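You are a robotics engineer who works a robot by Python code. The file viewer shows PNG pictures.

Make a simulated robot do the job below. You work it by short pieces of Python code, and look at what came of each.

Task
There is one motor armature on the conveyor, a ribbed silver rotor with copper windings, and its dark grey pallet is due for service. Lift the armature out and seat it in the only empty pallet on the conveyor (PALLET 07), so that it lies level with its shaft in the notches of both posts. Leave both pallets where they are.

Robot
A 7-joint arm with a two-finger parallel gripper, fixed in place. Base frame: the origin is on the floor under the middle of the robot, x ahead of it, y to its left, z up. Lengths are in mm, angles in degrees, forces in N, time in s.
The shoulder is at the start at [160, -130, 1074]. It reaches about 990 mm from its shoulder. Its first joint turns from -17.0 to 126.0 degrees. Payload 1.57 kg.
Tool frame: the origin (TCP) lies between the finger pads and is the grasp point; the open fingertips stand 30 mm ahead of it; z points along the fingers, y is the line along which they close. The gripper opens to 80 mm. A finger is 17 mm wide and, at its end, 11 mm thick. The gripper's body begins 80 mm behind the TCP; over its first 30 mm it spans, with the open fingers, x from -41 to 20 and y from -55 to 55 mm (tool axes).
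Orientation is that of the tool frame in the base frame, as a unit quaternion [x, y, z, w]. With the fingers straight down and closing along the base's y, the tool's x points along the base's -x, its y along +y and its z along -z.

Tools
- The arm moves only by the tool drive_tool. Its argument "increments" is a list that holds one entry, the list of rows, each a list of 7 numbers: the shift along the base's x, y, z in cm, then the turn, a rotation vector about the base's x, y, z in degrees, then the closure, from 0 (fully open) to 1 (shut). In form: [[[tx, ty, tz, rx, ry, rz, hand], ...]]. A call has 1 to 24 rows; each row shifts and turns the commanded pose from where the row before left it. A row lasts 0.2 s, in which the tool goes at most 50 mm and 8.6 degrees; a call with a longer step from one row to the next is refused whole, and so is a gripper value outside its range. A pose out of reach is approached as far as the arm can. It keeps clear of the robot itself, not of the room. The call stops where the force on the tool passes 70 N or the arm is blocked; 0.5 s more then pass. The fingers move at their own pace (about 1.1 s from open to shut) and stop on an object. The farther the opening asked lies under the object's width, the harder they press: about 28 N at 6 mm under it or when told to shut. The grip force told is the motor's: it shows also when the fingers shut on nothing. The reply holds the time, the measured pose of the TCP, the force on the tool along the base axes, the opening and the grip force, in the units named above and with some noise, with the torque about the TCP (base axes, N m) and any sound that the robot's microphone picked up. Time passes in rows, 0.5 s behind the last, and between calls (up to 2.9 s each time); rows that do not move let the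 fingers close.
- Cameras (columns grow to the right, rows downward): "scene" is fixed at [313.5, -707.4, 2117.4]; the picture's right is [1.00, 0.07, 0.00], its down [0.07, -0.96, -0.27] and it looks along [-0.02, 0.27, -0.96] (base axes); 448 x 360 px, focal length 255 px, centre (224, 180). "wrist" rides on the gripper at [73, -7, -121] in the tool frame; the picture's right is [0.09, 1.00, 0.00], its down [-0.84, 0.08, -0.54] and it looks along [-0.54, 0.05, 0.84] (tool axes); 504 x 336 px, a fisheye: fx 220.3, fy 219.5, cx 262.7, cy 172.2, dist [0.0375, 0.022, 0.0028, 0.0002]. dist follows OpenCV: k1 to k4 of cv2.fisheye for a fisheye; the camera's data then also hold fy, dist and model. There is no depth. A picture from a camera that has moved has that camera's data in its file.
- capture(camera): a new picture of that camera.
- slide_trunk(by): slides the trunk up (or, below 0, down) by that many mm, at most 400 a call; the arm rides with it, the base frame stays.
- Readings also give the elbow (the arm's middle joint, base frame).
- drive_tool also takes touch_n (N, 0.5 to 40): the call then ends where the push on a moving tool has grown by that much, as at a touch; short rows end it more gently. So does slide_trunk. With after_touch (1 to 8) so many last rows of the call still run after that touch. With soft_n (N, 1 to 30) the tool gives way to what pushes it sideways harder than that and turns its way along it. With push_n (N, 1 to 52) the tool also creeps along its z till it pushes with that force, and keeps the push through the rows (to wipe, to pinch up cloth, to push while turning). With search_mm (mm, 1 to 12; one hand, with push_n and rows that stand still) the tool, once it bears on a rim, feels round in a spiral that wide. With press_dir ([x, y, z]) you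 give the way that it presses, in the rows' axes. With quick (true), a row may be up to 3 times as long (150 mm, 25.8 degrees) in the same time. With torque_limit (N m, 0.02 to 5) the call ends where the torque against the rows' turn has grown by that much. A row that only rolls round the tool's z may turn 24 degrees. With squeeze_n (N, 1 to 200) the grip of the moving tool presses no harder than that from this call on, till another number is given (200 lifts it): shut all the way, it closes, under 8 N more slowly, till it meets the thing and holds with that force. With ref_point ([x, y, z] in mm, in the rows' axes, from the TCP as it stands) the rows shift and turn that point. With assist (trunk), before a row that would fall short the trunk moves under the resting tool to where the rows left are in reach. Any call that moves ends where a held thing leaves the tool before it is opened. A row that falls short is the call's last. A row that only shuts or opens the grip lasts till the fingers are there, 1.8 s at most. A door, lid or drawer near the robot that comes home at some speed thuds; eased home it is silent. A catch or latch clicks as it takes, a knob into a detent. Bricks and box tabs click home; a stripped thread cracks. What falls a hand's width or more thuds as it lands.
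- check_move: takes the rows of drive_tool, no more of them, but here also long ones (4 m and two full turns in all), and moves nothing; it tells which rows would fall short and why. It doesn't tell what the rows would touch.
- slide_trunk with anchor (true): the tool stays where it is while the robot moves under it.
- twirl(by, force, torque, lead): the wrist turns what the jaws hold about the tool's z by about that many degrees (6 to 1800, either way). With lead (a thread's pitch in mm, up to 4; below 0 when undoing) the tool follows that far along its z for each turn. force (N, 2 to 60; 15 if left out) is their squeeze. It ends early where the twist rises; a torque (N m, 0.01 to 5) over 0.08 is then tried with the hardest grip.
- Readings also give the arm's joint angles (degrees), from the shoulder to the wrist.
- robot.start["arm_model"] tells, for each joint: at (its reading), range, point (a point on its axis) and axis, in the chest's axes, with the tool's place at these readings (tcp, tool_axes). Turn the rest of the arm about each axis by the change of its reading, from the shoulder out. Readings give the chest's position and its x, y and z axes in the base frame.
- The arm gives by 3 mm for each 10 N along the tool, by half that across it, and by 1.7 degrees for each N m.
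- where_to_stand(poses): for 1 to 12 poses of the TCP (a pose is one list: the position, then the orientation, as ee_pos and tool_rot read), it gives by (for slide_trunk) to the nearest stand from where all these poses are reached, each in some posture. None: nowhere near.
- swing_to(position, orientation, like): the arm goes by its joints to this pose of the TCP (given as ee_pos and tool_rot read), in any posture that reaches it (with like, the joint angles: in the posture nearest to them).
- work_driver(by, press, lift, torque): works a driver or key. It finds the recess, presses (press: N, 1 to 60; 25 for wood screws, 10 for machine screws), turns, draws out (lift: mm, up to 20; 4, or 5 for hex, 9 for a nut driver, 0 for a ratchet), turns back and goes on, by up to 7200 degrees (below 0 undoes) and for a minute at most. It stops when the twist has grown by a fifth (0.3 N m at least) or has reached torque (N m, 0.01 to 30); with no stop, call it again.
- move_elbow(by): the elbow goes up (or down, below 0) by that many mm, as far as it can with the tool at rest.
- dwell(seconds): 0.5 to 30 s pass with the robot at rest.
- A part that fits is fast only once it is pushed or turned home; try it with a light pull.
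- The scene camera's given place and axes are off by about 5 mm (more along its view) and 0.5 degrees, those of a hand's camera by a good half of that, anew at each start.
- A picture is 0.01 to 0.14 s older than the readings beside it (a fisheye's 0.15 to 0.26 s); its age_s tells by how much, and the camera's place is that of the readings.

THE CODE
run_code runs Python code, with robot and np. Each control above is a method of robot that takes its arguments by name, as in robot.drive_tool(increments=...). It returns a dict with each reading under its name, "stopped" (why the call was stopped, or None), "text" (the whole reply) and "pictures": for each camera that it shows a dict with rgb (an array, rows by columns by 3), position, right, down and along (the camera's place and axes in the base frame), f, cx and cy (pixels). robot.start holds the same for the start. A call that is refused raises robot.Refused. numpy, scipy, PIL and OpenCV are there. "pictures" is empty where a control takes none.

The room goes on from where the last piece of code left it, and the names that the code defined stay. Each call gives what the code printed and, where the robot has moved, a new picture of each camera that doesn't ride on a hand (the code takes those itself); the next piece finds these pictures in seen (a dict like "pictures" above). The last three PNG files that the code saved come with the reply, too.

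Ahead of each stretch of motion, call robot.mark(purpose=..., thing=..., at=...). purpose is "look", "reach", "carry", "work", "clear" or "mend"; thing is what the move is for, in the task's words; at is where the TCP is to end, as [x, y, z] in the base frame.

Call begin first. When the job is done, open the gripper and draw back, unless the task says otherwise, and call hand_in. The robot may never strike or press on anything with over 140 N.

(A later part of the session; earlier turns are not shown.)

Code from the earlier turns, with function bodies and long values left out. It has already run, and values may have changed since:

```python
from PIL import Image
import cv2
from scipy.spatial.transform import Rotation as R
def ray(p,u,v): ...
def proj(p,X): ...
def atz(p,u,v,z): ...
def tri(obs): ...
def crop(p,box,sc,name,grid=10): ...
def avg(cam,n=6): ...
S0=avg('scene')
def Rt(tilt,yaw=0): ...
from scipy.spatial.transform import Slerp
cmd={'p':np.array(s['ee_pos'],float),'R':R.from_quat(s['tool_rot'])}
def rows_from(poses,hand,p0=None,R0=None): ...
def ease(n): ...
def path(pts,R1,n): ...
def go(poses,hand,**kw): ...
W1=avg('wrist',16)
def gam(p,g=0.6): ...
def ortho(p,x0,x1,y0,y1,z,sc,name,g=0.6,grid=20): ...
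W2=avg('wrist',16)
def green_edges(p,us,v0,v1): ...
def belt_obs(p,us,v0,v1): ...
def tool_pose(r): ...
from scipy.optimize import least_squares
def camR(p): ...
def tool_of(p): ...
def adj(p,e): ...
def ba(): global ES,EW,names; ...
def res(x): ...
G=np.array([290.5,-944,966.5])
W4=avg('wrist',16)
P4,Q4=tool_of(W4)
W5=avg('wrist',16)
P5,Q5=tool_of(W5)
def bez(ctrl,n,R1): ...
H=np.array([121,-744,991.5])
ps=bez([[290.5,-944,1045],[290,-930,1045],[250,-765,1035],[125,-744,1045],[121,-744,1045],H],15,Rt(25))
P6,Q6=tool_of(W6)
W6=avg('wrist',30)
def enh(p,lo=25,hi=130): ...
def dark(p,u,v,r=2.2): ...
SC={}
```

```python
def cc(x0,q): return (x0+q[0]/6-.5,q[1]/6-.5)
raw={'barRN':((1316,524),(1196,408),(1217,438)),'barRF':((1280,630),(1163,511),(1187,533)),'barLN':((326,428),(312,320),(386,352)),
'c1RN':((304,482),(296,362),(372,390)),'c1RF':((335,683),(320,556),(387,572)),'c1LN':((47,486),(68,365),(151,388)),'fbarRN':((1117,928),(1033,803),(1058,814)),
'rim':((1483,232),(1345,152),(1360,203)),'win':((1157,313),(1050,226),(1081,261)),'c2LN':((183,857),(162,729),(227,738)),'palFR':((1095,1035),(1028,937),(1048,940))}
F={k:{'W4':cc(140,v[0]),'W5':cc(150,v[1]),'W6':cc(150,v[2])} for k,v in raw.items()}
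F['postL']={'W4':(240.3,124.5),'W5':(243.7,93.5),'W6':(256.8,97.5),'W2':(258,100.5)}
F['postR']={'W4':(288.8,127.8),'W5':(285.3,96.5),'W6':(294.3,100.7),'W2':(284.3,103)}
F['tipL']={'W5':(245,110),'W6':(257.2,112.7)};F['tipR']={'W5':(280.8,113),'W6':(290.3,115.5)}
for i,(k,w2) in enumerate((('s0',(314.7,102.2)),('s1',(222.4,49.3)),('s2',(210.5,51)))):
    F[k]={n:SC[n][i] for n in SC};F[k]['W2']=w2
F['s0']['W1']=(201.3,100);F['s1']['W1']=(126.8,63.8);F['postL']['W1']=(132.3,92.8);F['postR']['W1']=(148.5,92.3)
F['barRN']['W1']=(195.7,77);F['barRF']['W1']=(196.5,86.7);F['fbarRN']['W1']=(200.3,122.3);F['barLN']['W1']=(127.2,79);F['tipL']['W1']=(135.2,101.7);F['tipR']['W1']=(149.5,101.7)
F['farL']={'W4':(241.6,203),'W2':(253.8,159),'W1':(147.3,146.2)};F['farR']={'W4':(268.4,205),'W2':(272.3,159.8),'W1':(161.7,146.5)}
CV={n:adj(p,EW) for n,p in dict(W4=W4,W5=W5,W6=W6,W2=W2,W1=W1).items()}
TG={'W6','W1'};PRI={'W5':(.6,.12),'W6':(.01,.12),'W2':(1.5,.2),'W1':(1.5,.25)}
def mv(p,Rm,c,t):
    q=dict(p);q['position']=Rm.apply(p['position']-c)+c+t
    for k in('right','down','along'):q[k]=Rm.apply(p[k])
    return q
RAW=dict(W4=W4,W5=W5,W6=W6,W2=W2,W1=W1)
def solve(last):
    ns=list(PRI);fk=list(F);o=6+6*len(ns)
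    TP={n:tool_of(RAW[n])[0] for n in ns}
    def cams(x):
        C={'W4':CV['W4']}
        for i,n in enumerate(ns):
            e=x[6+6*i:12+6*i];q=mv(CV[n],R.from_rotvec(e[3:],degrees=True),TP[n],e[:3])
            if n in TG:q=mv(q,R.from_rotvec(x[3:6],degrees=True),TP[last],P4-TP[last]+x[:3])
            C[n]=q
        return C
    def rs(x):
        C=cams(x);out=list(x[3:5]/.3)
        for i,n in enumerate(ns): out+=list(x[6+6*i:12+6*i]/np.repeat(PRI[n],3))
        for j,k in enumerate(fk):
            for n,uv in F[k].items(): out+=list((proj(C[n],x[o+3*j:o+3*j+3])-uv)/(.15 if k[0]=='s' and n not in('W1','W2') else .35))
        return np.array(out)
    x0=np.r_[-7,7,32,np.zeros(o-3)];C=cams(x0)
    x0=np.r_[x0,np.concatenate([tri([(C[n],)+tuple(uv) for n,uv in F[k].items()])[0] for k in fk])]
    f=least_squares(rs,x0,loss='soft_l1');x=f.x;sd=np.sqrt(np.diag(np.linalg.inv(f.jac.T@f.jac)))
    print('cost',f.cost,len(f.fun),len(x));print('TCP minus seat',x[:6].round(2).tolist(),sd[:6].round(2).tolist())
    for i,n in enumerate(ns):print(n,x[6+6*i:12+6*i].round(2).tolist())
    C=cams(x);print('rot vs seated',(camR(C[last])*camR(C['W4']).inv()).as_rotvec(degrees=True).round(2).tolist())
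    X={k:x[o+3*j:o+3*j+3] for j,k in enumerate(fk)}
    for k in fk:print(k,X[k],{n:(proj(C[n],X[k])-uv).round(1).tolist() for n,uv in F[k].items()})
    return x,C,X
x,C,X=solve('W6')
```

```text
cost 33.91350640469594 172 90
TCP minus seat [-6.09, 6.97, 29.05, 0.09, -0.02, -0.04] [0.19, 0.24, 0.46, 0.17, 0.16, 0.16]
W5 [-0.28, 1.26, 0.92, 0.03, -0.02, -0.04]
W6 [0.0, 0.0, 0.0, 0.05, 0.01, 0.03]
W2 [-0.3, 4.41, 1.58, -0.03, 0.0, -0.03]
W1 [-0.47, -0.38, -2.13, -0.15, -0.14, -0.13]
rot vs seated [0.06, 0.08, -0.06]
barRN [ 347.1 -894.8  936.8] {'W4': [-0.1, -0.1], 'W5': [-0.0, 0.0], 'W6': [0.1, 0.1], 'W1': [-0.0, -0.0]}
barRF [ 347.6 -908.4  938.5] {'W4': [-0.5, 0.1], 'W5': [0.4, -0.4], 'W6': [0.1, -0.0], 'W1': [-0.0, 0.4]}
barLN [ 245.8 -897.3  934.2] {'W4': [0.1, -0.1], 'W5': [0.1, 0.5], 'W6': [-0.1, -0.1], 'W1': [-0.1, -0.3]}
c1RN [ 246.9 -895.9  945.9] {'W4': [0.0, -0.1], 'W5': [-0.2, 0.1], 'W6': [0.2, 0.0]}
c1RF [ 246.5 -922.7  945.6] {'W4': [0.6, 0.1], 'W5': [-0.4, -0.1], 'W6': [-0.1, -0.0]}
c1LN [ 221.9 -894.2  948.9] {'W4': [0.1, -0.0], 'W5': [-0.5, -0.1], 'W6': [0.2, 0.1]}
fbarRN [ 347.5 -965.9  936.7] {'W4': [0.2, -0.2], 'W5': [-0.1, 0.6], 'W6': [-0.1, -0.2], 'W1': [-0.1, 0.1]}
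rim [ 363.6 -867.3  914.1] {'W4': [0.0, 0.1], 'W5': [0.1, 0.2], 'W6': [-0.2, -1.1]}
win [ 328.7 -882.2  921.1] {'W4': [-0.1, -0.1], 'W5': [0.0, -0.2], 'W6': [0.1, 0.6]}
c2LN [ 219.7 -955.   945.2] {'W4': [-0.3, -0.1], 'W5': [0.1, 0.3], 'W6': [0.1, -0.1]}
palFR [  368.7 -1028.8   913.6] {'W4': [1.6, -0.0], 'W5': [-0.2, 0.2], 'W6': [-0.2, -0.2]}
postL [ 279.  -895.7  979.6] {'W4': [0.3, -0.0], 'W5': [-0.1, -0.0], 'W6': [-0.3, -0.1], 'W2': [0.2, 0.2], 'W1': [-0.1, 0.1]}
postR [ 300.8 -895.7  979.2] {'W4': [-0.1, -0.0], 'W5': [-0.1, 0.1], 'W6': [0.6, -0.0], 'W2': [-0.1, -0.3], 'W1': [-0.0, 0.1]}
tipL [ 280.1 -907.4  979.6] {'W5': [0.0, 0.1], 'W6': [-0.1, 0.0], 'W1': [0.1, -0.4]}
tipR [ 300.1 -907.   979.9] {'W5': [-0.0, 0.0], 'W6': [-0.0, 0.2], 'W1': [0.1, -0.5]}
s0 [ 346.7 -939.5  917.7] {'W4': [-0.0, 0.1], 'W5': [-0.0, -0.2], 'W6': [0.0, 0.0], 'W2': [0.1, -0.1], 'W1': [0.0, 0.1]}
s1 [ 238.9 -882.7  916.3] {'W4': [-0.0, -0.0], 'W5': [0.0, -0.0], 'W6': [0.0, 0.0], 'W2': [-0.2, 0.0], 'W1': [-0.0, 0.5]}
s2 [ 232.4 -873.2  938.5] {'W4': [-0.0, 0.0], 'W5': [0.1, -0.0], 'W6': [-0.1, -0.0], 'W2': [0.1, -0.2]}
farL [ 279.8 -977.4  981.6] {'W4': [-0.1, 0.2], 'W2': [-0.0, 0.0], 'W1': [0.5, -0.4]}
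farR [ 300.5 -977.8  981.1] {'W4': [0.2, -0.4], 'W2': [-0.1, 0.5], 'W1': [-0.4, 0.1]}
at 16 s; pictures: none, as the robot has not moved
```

```python
SEAT=H-x[:3]
print(SEAT)
ps=[(H+[2,-2.3,-2],Rt(25)),(H+[4.8,-5.5,-6],Rt(25)),(SEAT+[0,0,18],Rt(25)),(SEAT+[0,0,15],Rt(25))]
robot.mark(purpose='carry',thing='motor armature',at=SEAT.round(1).tolist())
r=go(ps,1,touch_n=5)
W7=avg('wrist',30)
P7,Q7=tool_of(W7);print(P7,(Q7*Rt(25).inv()).as_rotvec(degrees=True).round(2).tolist())
crop(enh(W7),(140,0,400,210),6,'a.png')
crop(gam(W7),(190,70,340,210),8,'b.png')
```

```text
[ 127.1 -751.   962.4]
time: 17.4
ee_pos: [127.7, -748.1, 978.4]
tool_rot: [0.691, 0.69, -0.152, 0.152]
ft_force: [0.0, 0.0, -2.3]
ft_torque: [-0.02, -0.02, 0.01]
opening: 36.3
finger_force: 27.7
joint angles: [81.0, 31.5, -16.7, 102.9, 25.7, 23.6, -24.8]
elbow: [186.7, -372.2, 1397.6]
joints allow a turn about the tool's z of: [230.0, -210.0]
trunk travel left (down, up): [-649.0, 141.0]
chest position: [161.4, -0.7, 1075.0]
chest axes: [[1.0, 0.0, -0.0002], [0.0, 1.0, 0.0005], [0.0002, -0.0005, 1.0]]
[ 129.4 -748.3  980.1] [0.09, 0.08, 0.04]
at 17 s; pictures: scene, a.png, b.png
```

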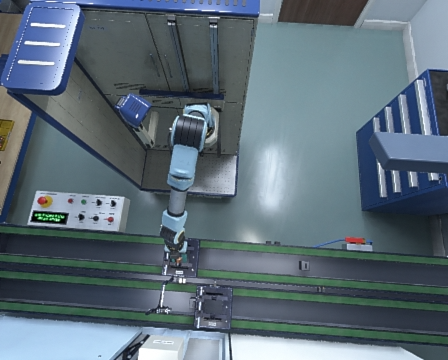

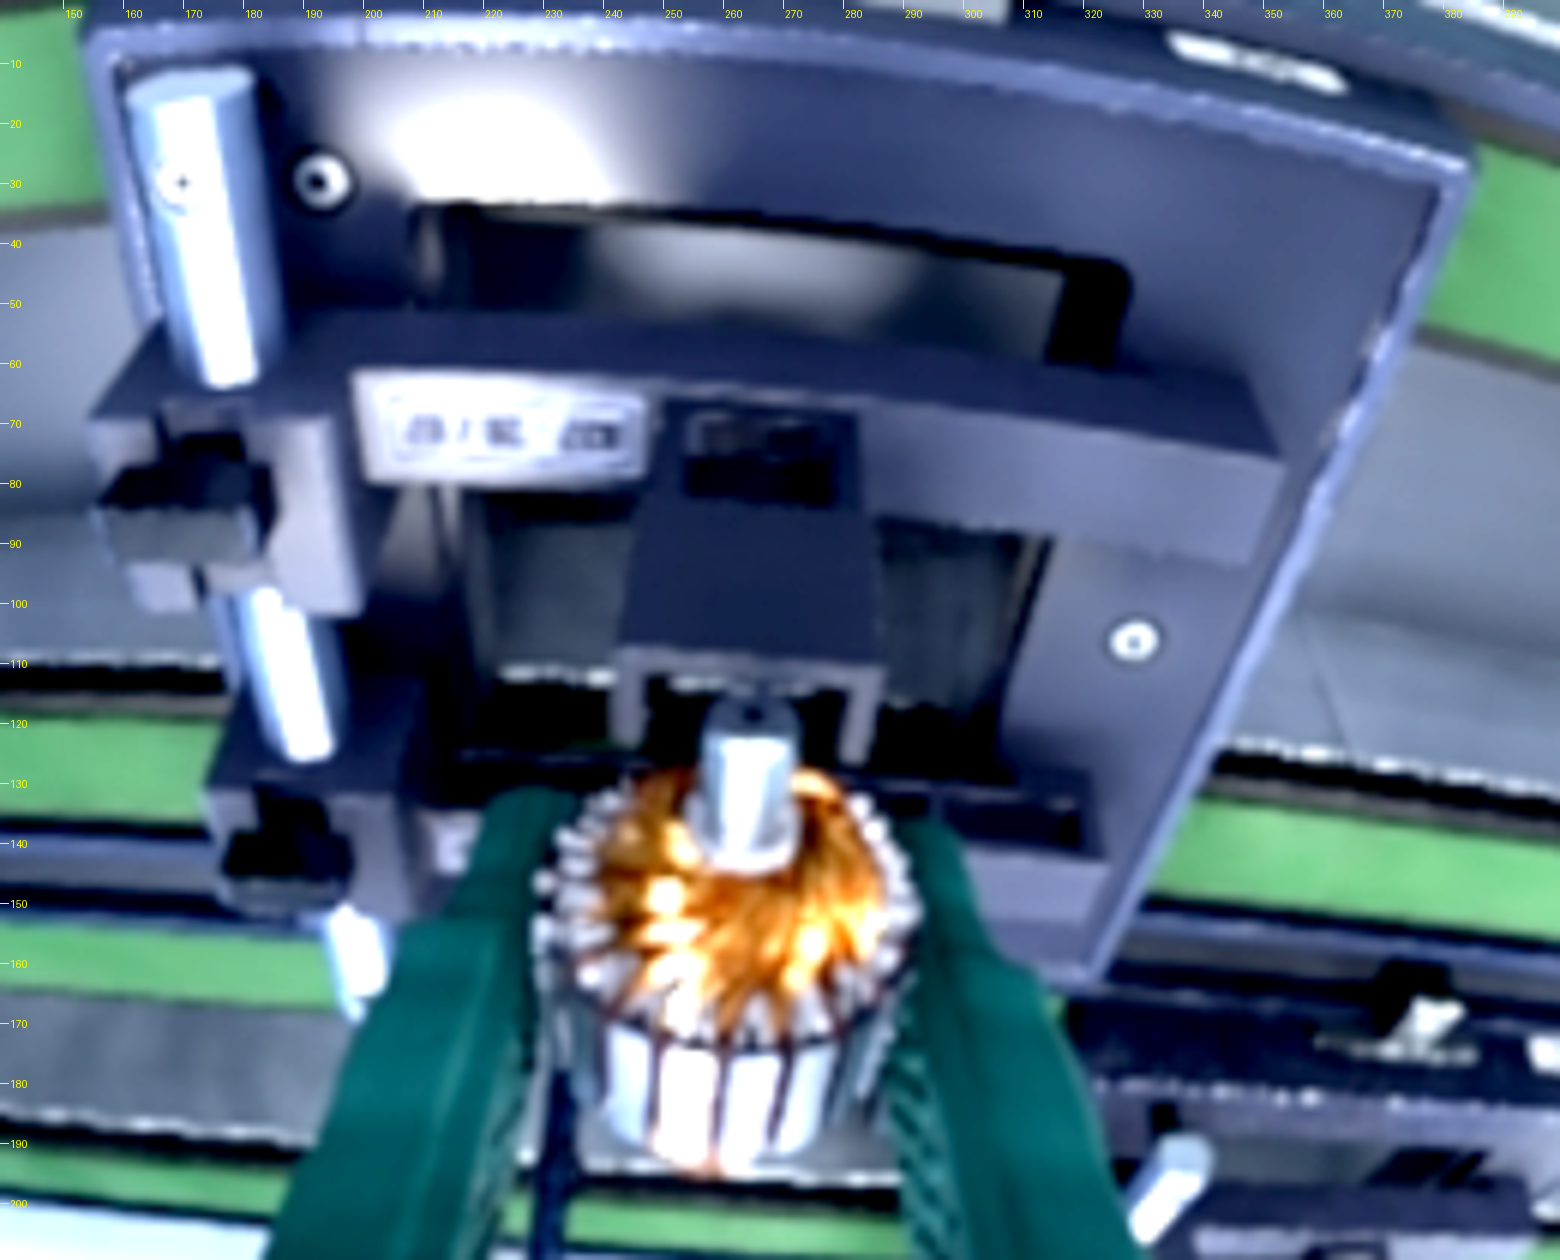

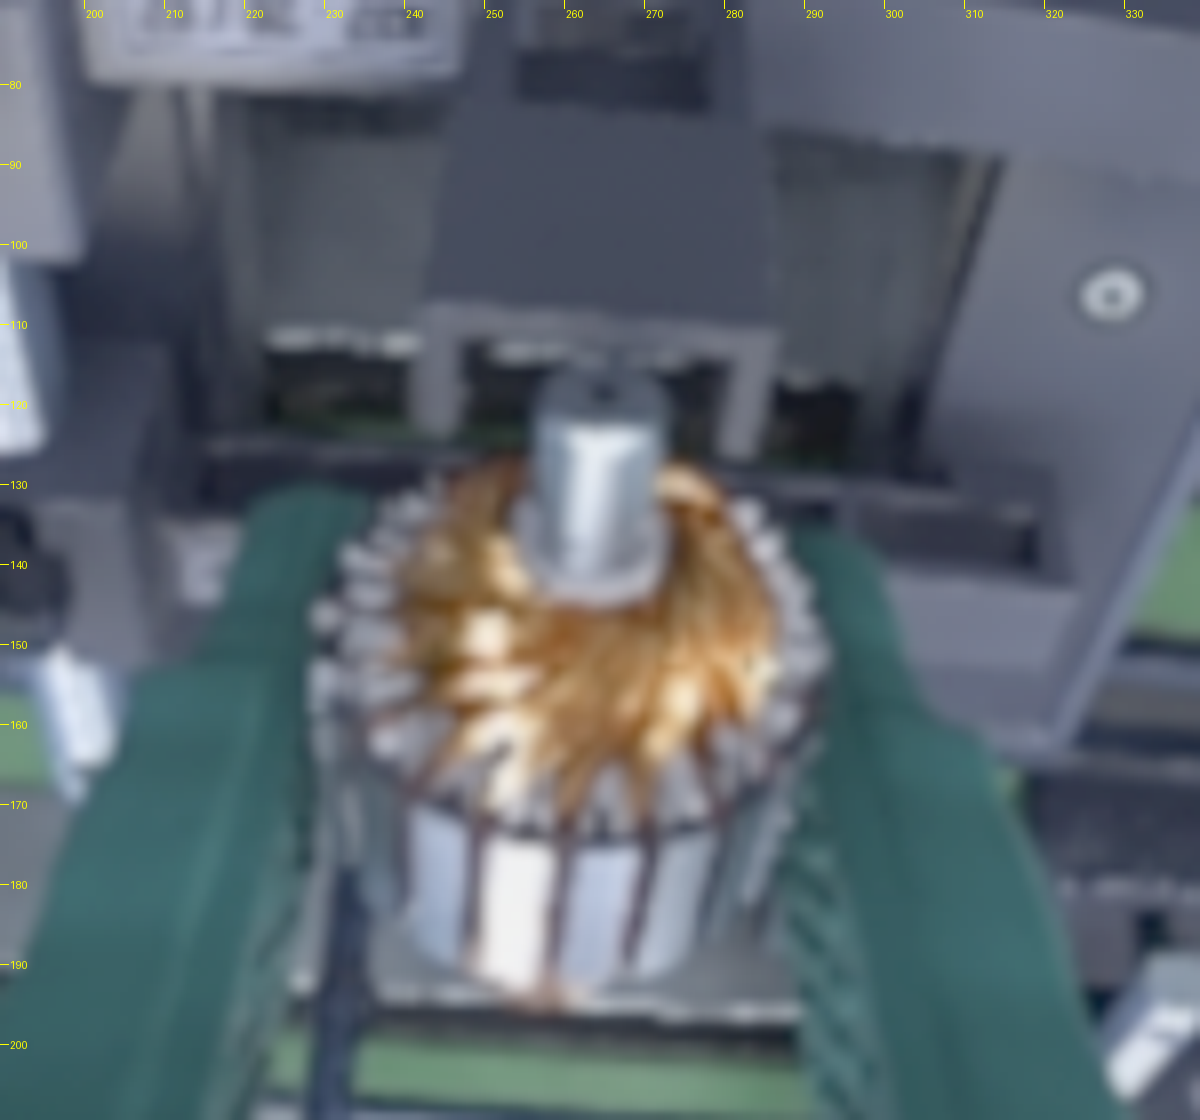

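```python
r7={'barRN':(1284,459),'barRF':(1250,565),'barLN':(353,372),'c1RN':(335,419),'c1RF':(362,615),'c1LN':(89,419),'fbarRN':(1107,863),'win':(1133,262),'c2LN':(205,790),'palFR':(1097,983)}
for k,q in r7.items():F[k]['W7']=cc(140,q)
for k,q in (('s0',(328.5,106.5)),('s1',(192.5,30)),('s2',(170,30))):F[k]['W7']=dark(W7,*q,1.5)
F['postL']['W7']=(241.8,107);F['postR']['W7']=(287,110.5);F['tipL']['W7']=(243.6,124);F['tipR']['W7']=(281.8,126.8)
RAW['W7']=W7;CV['W7']=adj(W7,EW);TG.add('W7');PRI['W6']=(1.,.12);PRI['W7']=(.01,.12);PRI['W5']=(1.,.12)
x,C,X=solve('W7')
for z in(970,972,974,976):print(z,atz(C['W4'],265,118.9,z),[atz(C['W4'],*uv,z)[:2] for uv in((228.2,146),(294,150.5))])
zt=X['postL'][2];print('wall',atz(C['W7'],264,108.5,zt),atz(C['W7'],264,112,zt),atz(C['W4'],264,125.6,zt),atz(C['W4'],264,129.5,zt),atz(C['W4'],255,200.8,zt),atz(C['W4'],255,204,zt))
```

```text
cost 40.87350821375186 212 96
TCP minus seat [0.34, 0.27, 12.02, 0.09, -0.03, -0.12] [0.12, 0.16, 0.23, 0.14, 0.13, 0.14]
W5 [-0.31, 1.29, 0.61, 0.02, -0.02, -0.03]
W6 [2.76, 1.18, 3.43, 0.06, 0.0, 0.12]
W2 [-0.21, 3.75, 0.51, -0.02, 0.01, -0.03]
W1 [-0.31, -0.03, -1.14, -0.12, -0.11, -0.1]
W7 [-0.0, -0.0, -0.0, -0.01, -0.0, -0.07]
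rot vs seated [-0.02, 0.03, -0.05]
barRN [ 346.1 -893.6  938.7] {'W4': [-0.0, -0.1], 'W5': [-0.0, -0.0], 'W6': [0.2, 0.1], 'W1': [-0.0, -0.1], 'W7': [-0.1, 0.1]}
barRF [ 346.5 -906.9  940.5] {'W4': [-0.4, 0.2], 'W5': [0.4, -0.3], 'W6': [0.2, 0.0], 'W1': [-0.0, 0.4], 'W7': [-0.1, -0.1]}
barLN [ 246.4 -896.3  935.9] {'W4': [0.1, 0.0], 'W5': [0.1, 0.6], 'W6': [-0.1, -0.1], 'W1': [-0.0, -0.2], 'W7': [-0.1, -0.2]}
c1RN [ 247.4 -895.1  947.2] {'W4': [0.1, -0.0], 'W5': [-0.1, 0.2], 'W6': [0.3, 0.1], 'W7': [-0.3, -0.4]}
c1RF [ 247.  -921.7  946.7] {'W4': [0.7, 0.1], 'W5': [-0.3, -0.0], 'W6': [0.0, 0.0], 'W7': [-0.1, -0.1]}
c1LN [ 222.8 -893.   950.5] {'W4': [0.0, -0.1], 'W5': [-0.6, -0.1], 'W6': [0.1, 0.1], 'W7': [0.2, 0.1]}
fbarRN [ 346.5 -963.3  938.8] {'W4': [0.3, -0.1], 'W5': [-0.0, 0.6], 'W6': [-0.0, -0.2], 'W1': [-0.1, 0.1], 'W7': [-0.2, -0.1]}
rim [ 362.3 -866.6  916.4] {'W4': [0.0, 0.1], 'W5': [0.1, 0.2], 'W6': [-0.2, -1.1]}
win [ 327.8 -880.9  923.8] {'W4': [-0.0, -0.2], 'W5': [0.1, -0.4], 'W6': [0.2, 0.4], 'W7': [-0.3, 0.2]}
c2LN [ 220.7 -953.2  946.7] {'W4': [-0.3, -0.1], 'W5': [0.2, 0.3], 'W6': [0.1, -0.0], 'W7': [-0.0, -0.2]}
palFR [  367.6 -1025.8   915.5] {'W4': [1.6, -0.1], 'W5': [-0.2, 0.2], 'W6': [-0.2, -0.2], 'W7': [-0.1, 0.0]}
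postL [ 279.  -894.7  980.5] {'W4': [0.1, -0.1], 'W5': [-0.2, -0.0], 'W6': [-0.4, -0.1], 'W2': [0.1, 0.1], 'W1': [-0.1, 0.1], 'W7': [0.3, 0.1]}
postR [ 300.6 -894.6  980.3] {'W4': [-0.1, 0.0], 'W5': [-0.0, 0.2], 'W6': [0.7, -0.0], 'W2': [-0.1, -0.2], 'W1': [-0.0, 0.1], 'W7': [-0.2, -0.1]}
tipL [ 280.1 -906.2  980.6] {'W5': [-0.1, 0.1], 'W6': [-0.2, 0.0], 'W1': [0.0, -0.3], 'W7': [0.3, -0.0]}
tipR [ 299.8 -905.8  980.9] {'W5': [-0.1, -0.1], 'W6': [-0.1, 0.1], 'W1': [0.2, -0.5], 'W7': [0.1, 0.1]}
s0 [ 345.7 -937.6  919.9] {'W4': [-0.1, 0.1], 'W5': [-0.1, -0.2], 'W6': [0.0, 0.0], 'W2': [0.1, -0.1], 'W1': [0.1, 0.1], 'W7': [0.1, 0.0]}
s1 [ 239.5 -881.8  918.2] {'W4': [-0.0, -0.0], 'W5': [0.0, -0.0], 'W6': [0.0, 0.0], 'W2': [-0.2, 0.0], 'W1': [-0.0, 0.5], 'W7': [0.0, 0.0]}
s2 [ 233.1 -872.6  940. ] {'W4': [-0.0, 0.0], 'W5': [0.2, -0.0], 'W6': [-0.1, -0.0], 'W2': [0.1, -0.2], 'W7': [-0.0, -0.0]}
farL [ 279.9 -974.9  982.7] {'W4': [-0.2, 0.2], 'W2': [0.0, -0.0], 'W1': [0.5, -0.3]}
farR [ 300.2 -975.1  982.3] {'W4': [0.2, -0.4], 'W2': [-0.1, 0.4], 'W1': [-0.4, 0.1]}
970 [ 290.1 -900.2  970. ] [array([ 271., -924.]), array([ 309.3, -923.4])]
972 [ 290.  -898.3  972. ] [array([ 271.4, -921.5]), array([ 308.7, -920.9])]
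974 [ 289.9 -896.4  974. ] [array([ 271.7, -919. ]), array([ 308.1, -918.4])]
976 [ 289.8 -894.5  976. ] [array([ 272.1, -916.5]), array([ 307.5, -915.9])]
wall [ 289.5 -894.5  980.5] [ 289.7 -896.7  980.5] [ 289.4 -894.3  980.5] [ 289.7 -896.8  980.5] [ 289.8 -973.7  980.5] [ 290.1 -979.6  980.5]
at 17 s; pictures: none, as the robot has not moved
```

```python
B=cmd['p'].copy()
ps=[(B+[-.3,-.4,-h],Rt(25)) for h in(3,6,8.5,10,11.2,12.2,13,13.8)]
r=go(ps,1,touch_n=3.5)
W8=avg('wrist',30)
P8,Q8=tool_of(W8);print(P8,(Q8*Rt(25).inv()).as_rotvec(degrees=True).round(2).tolist())
crop(enh(W8),(140,0,400,210),6,'a.png')
crop(gam(W8),(190,90,340,230),8,'b.png')
print([dark(W8,*q,2.5) for q in SC['W4']],SC['W4'])
```

```text
time: 19.5
ee_pos: [127.8, -749.3, 965.7]
tool_rot: [0.691, 0.69, -0.152, 0.152]
ft_force: [-0.5, 0.3, -0.4]
ft_torque: [-0.03, 0.0, 0.03]
opening: 36.3
finger_force: 27.9
joint angles: [81.8, 32.6, -15.6, 103.2, 26.4, 22.2, -25.6]
elbow: [184.1, -379.5, 1392.7]
joints allow a turn about the tool's z of: [230.0, -210.0]
trunk travel left (down, up): [-650.0, 140.0]
chest position: [161.4, -0.6, 1075.0]
chest axes: [[1.0, 0.0, -0.0002], [0.0, 1.0, 0.0005], [0.0002, -0.0005, 1.0]]
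stopped in row 8: the force on the tool changed by as much as was asked; the commanded pose now lies on the row's line, as far along as the tool got
[ 127.  -749.6  967.2] [0.07, 0.0, -0.0]
[(np.float64(331.65), np.float64(116.85)), (np.float64(188.55), np.float64(37.75)), (np.float64(163.45), np.float64(39.05))] [(np.float64(331.55), np.float64(116.25)), (np.float64(188.05), np.float64(36.75)), (np.float64(162.95), np.float64(38.15))]
at 19 s; pictures: scene, a.png, b.png
```

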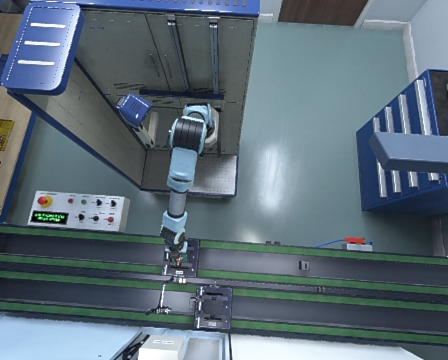

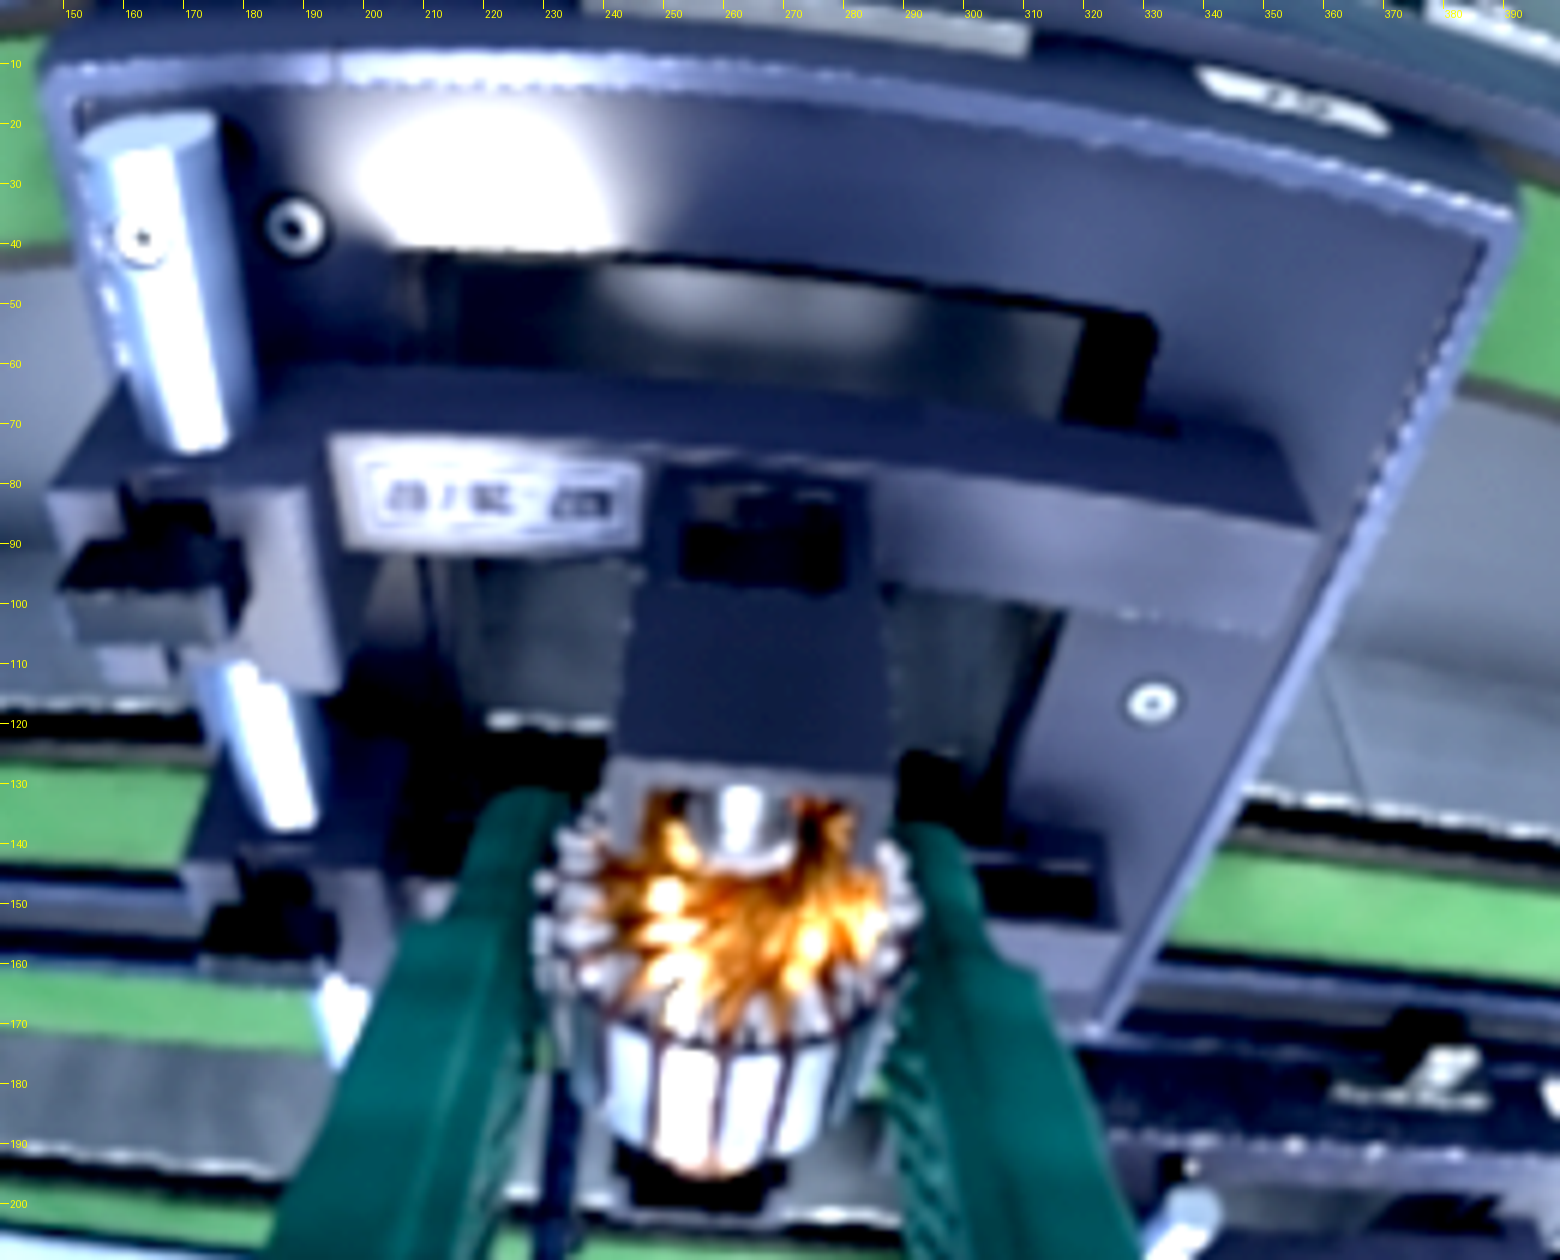

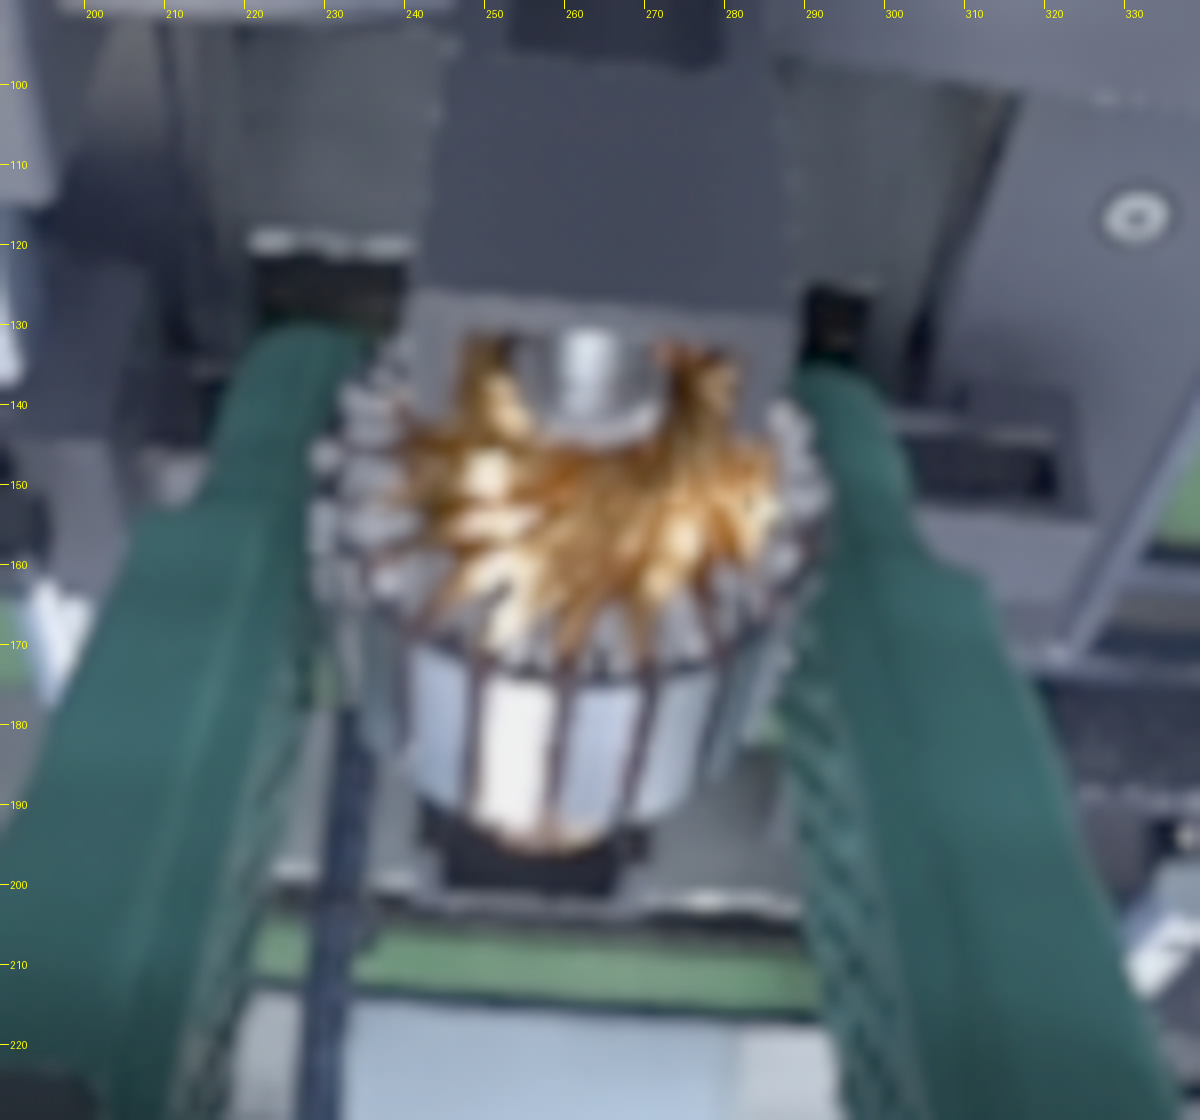

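```python
cmd['p']=np.array([127.3,-749.5,966.])
E=np.array([135,-680,1095.])
robot.mark(purpose='clear',thing='motor armature',at=E.tolist())
print(robot.check_move(increments=[rows_from([(E,Rt(25))],.25)])['text'])
r=robot.drive_tool(increments=[[[0,0,0,0,0,0,0.25]]]);print(r['text'])
W9=avg('wrist',16)
crop(gam(W9),(190,90,340,230),8,'a.png')
if r['opening']>55:
    ps=path([[127.5,-732,1005],E],Rt(25),8)
    r=go(ps,0.25)
    W10=avg('wrist',16);S10=avg('scene',10)
    crop(gam(W10),(190,20,350,170),8,'b.png')
    a=crop(S0,(140,225,260,345),6,'c.png');b=crop(S10,(140,225,260,345),6,'c.png')
    Image.fromarray(np.hstack([np.array(a),np.array(b)])).save('c.png')
```

```text
every row is in reach
time: 20.2
ee_pos: [128.0, -749.8, 965.9]
tool_rot: [0.691, 0.69, -0.152, 0.152]
ft_force: [0.4, -1.0, -0.3]
mean force: [-0.33, -0.19, 0.1]
ft_torque: [0.01, -0.03, -0.02]
opening: 60.5
finger_force: 0.0
joint angles: [81.8, 32.6, -15.7, 103.1, 26.3, 22.3, -25.5]
elbow: [184.5, -376.4, 1390.9]
joints allow a turn about the tool's z of: [230.0, -210.0]
trunk travel left (down, up): [-650.0, 140.0]
chest position: [161.4, -0.6, 1075.1]
chest axes: [[1.0, 0.0, -0.0002], [0.0, 1.0, 0.0005], [0.0002, -0.0005, 1.0]]
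time: 22.4
ee_pos: [135.5, -679.0, 1096.7]
tool_rot: [0.69, 0.691, -0.153, 0.152]
ft_force: [-0.1, 0.0, 0.8]
ft_torque: [-0.01, 0.02, -0.02]
opening: 60.5
finger_force: 0.1
joint angles: [71.9, 14.5, -25.0, 108.7, 14.6, 33.9, -15.3]
elbow: [183.6, -262.9, 1457.8]
joints allow a turn about the tool's z of: [230.0, -180.0]
trunk travel left (down, up): [-650.0, 140.0]
chest position: [161.4, -0.5, 1075.1]
chest axes: [[1.0, 0.0, -0.0002], [0.0, 1.0, 0.0003], [0.0002, -0.0003, 1.0]]
at 22 s; pictures: scene, a.png, b.png, c.png
```

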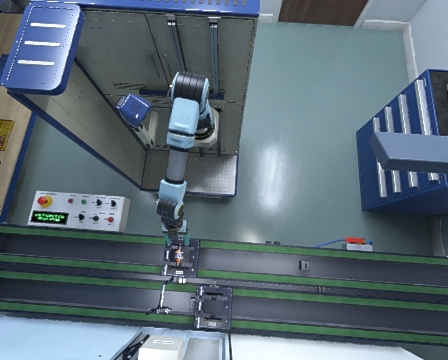

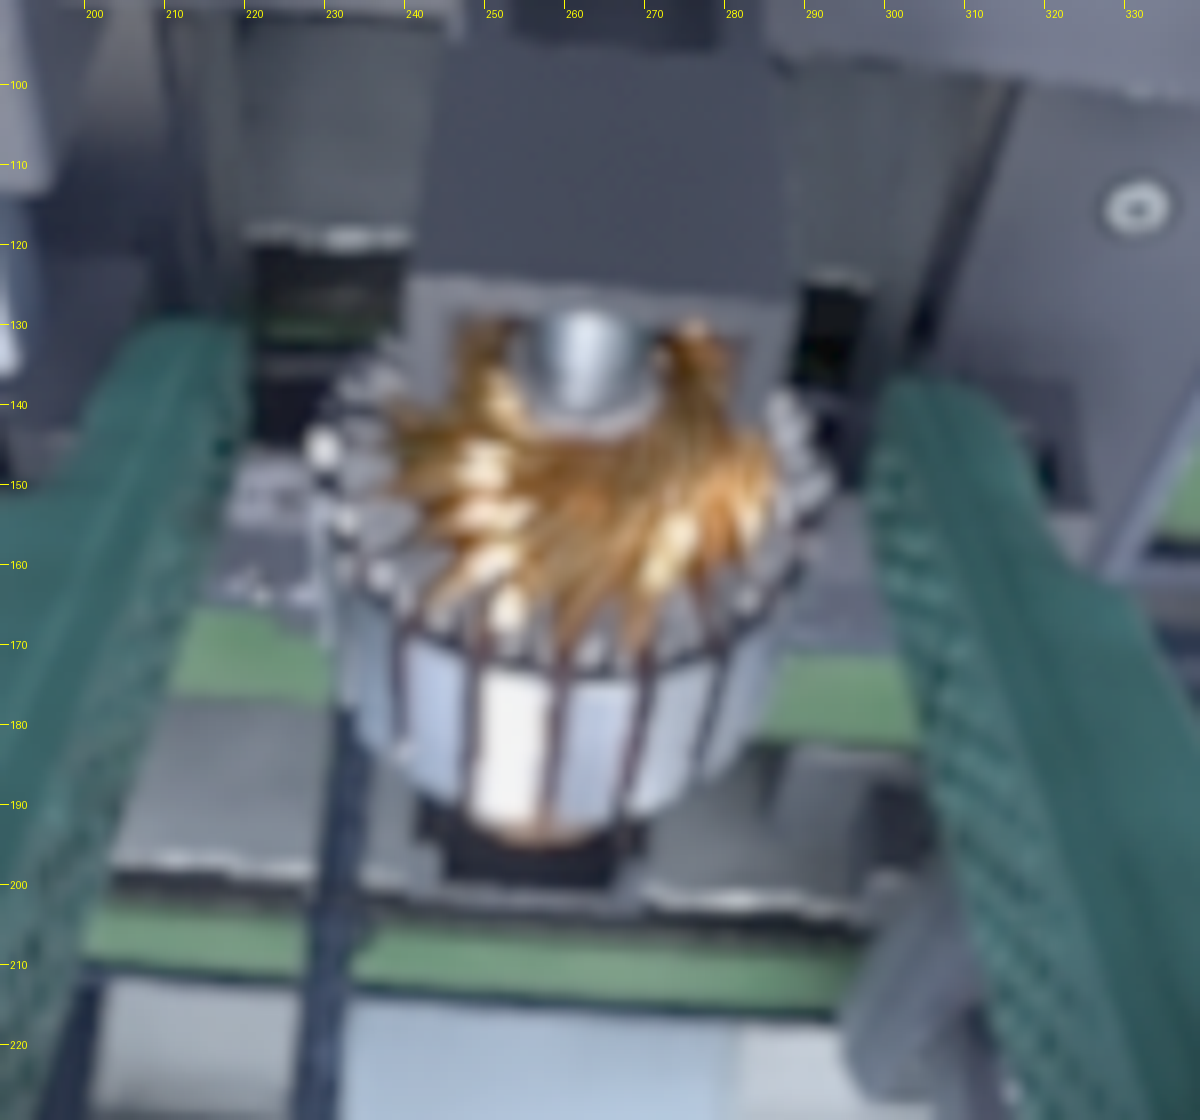

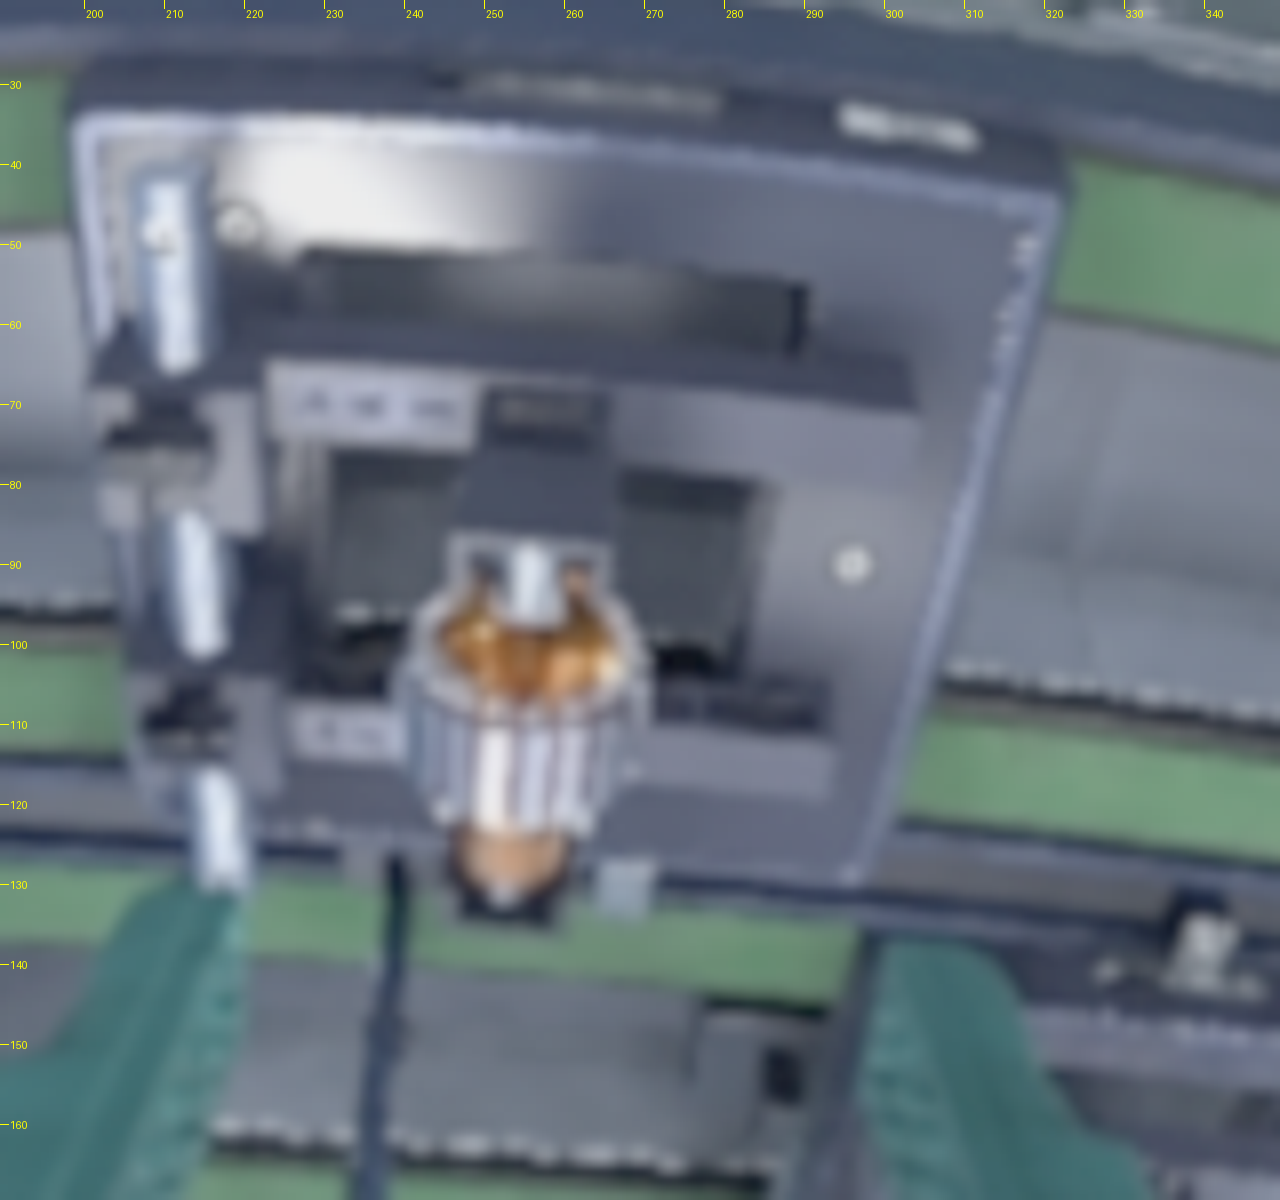

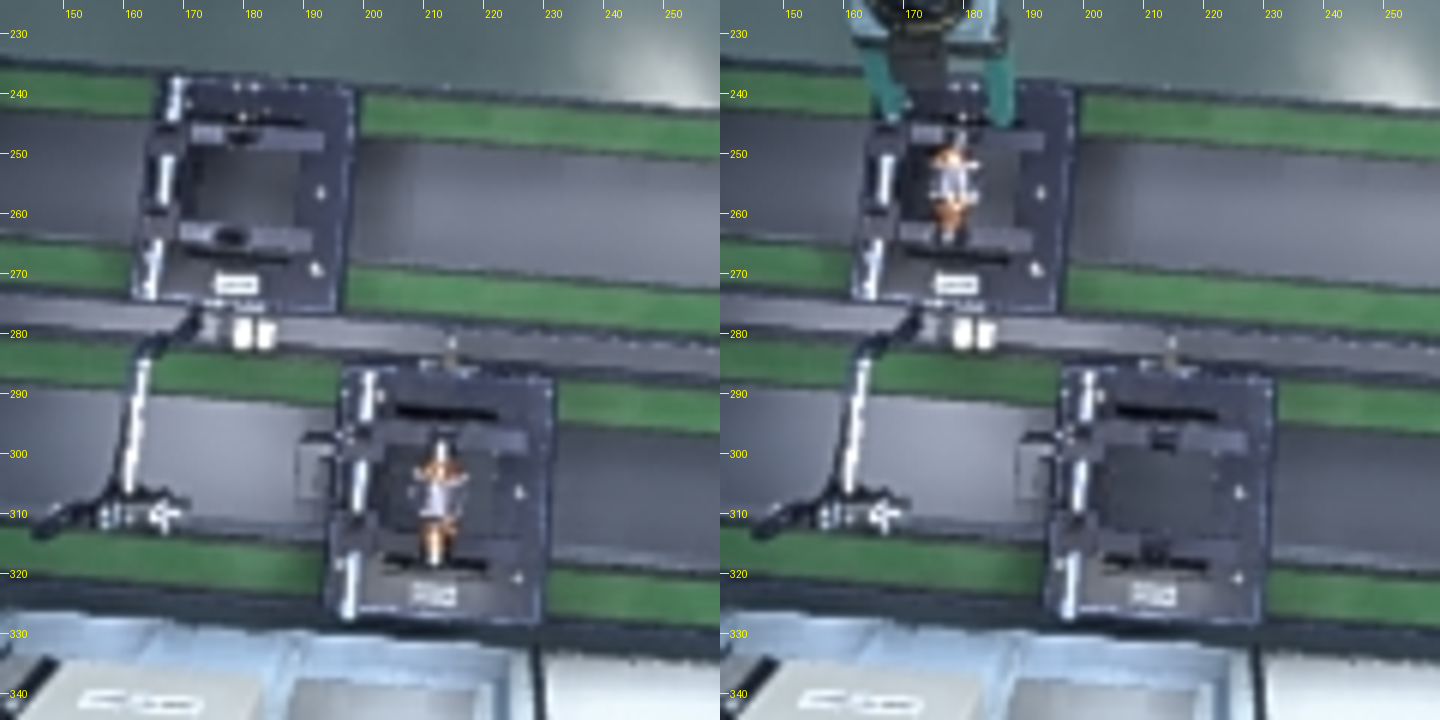

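Request:
hand_in()

```text
Handed in.
```

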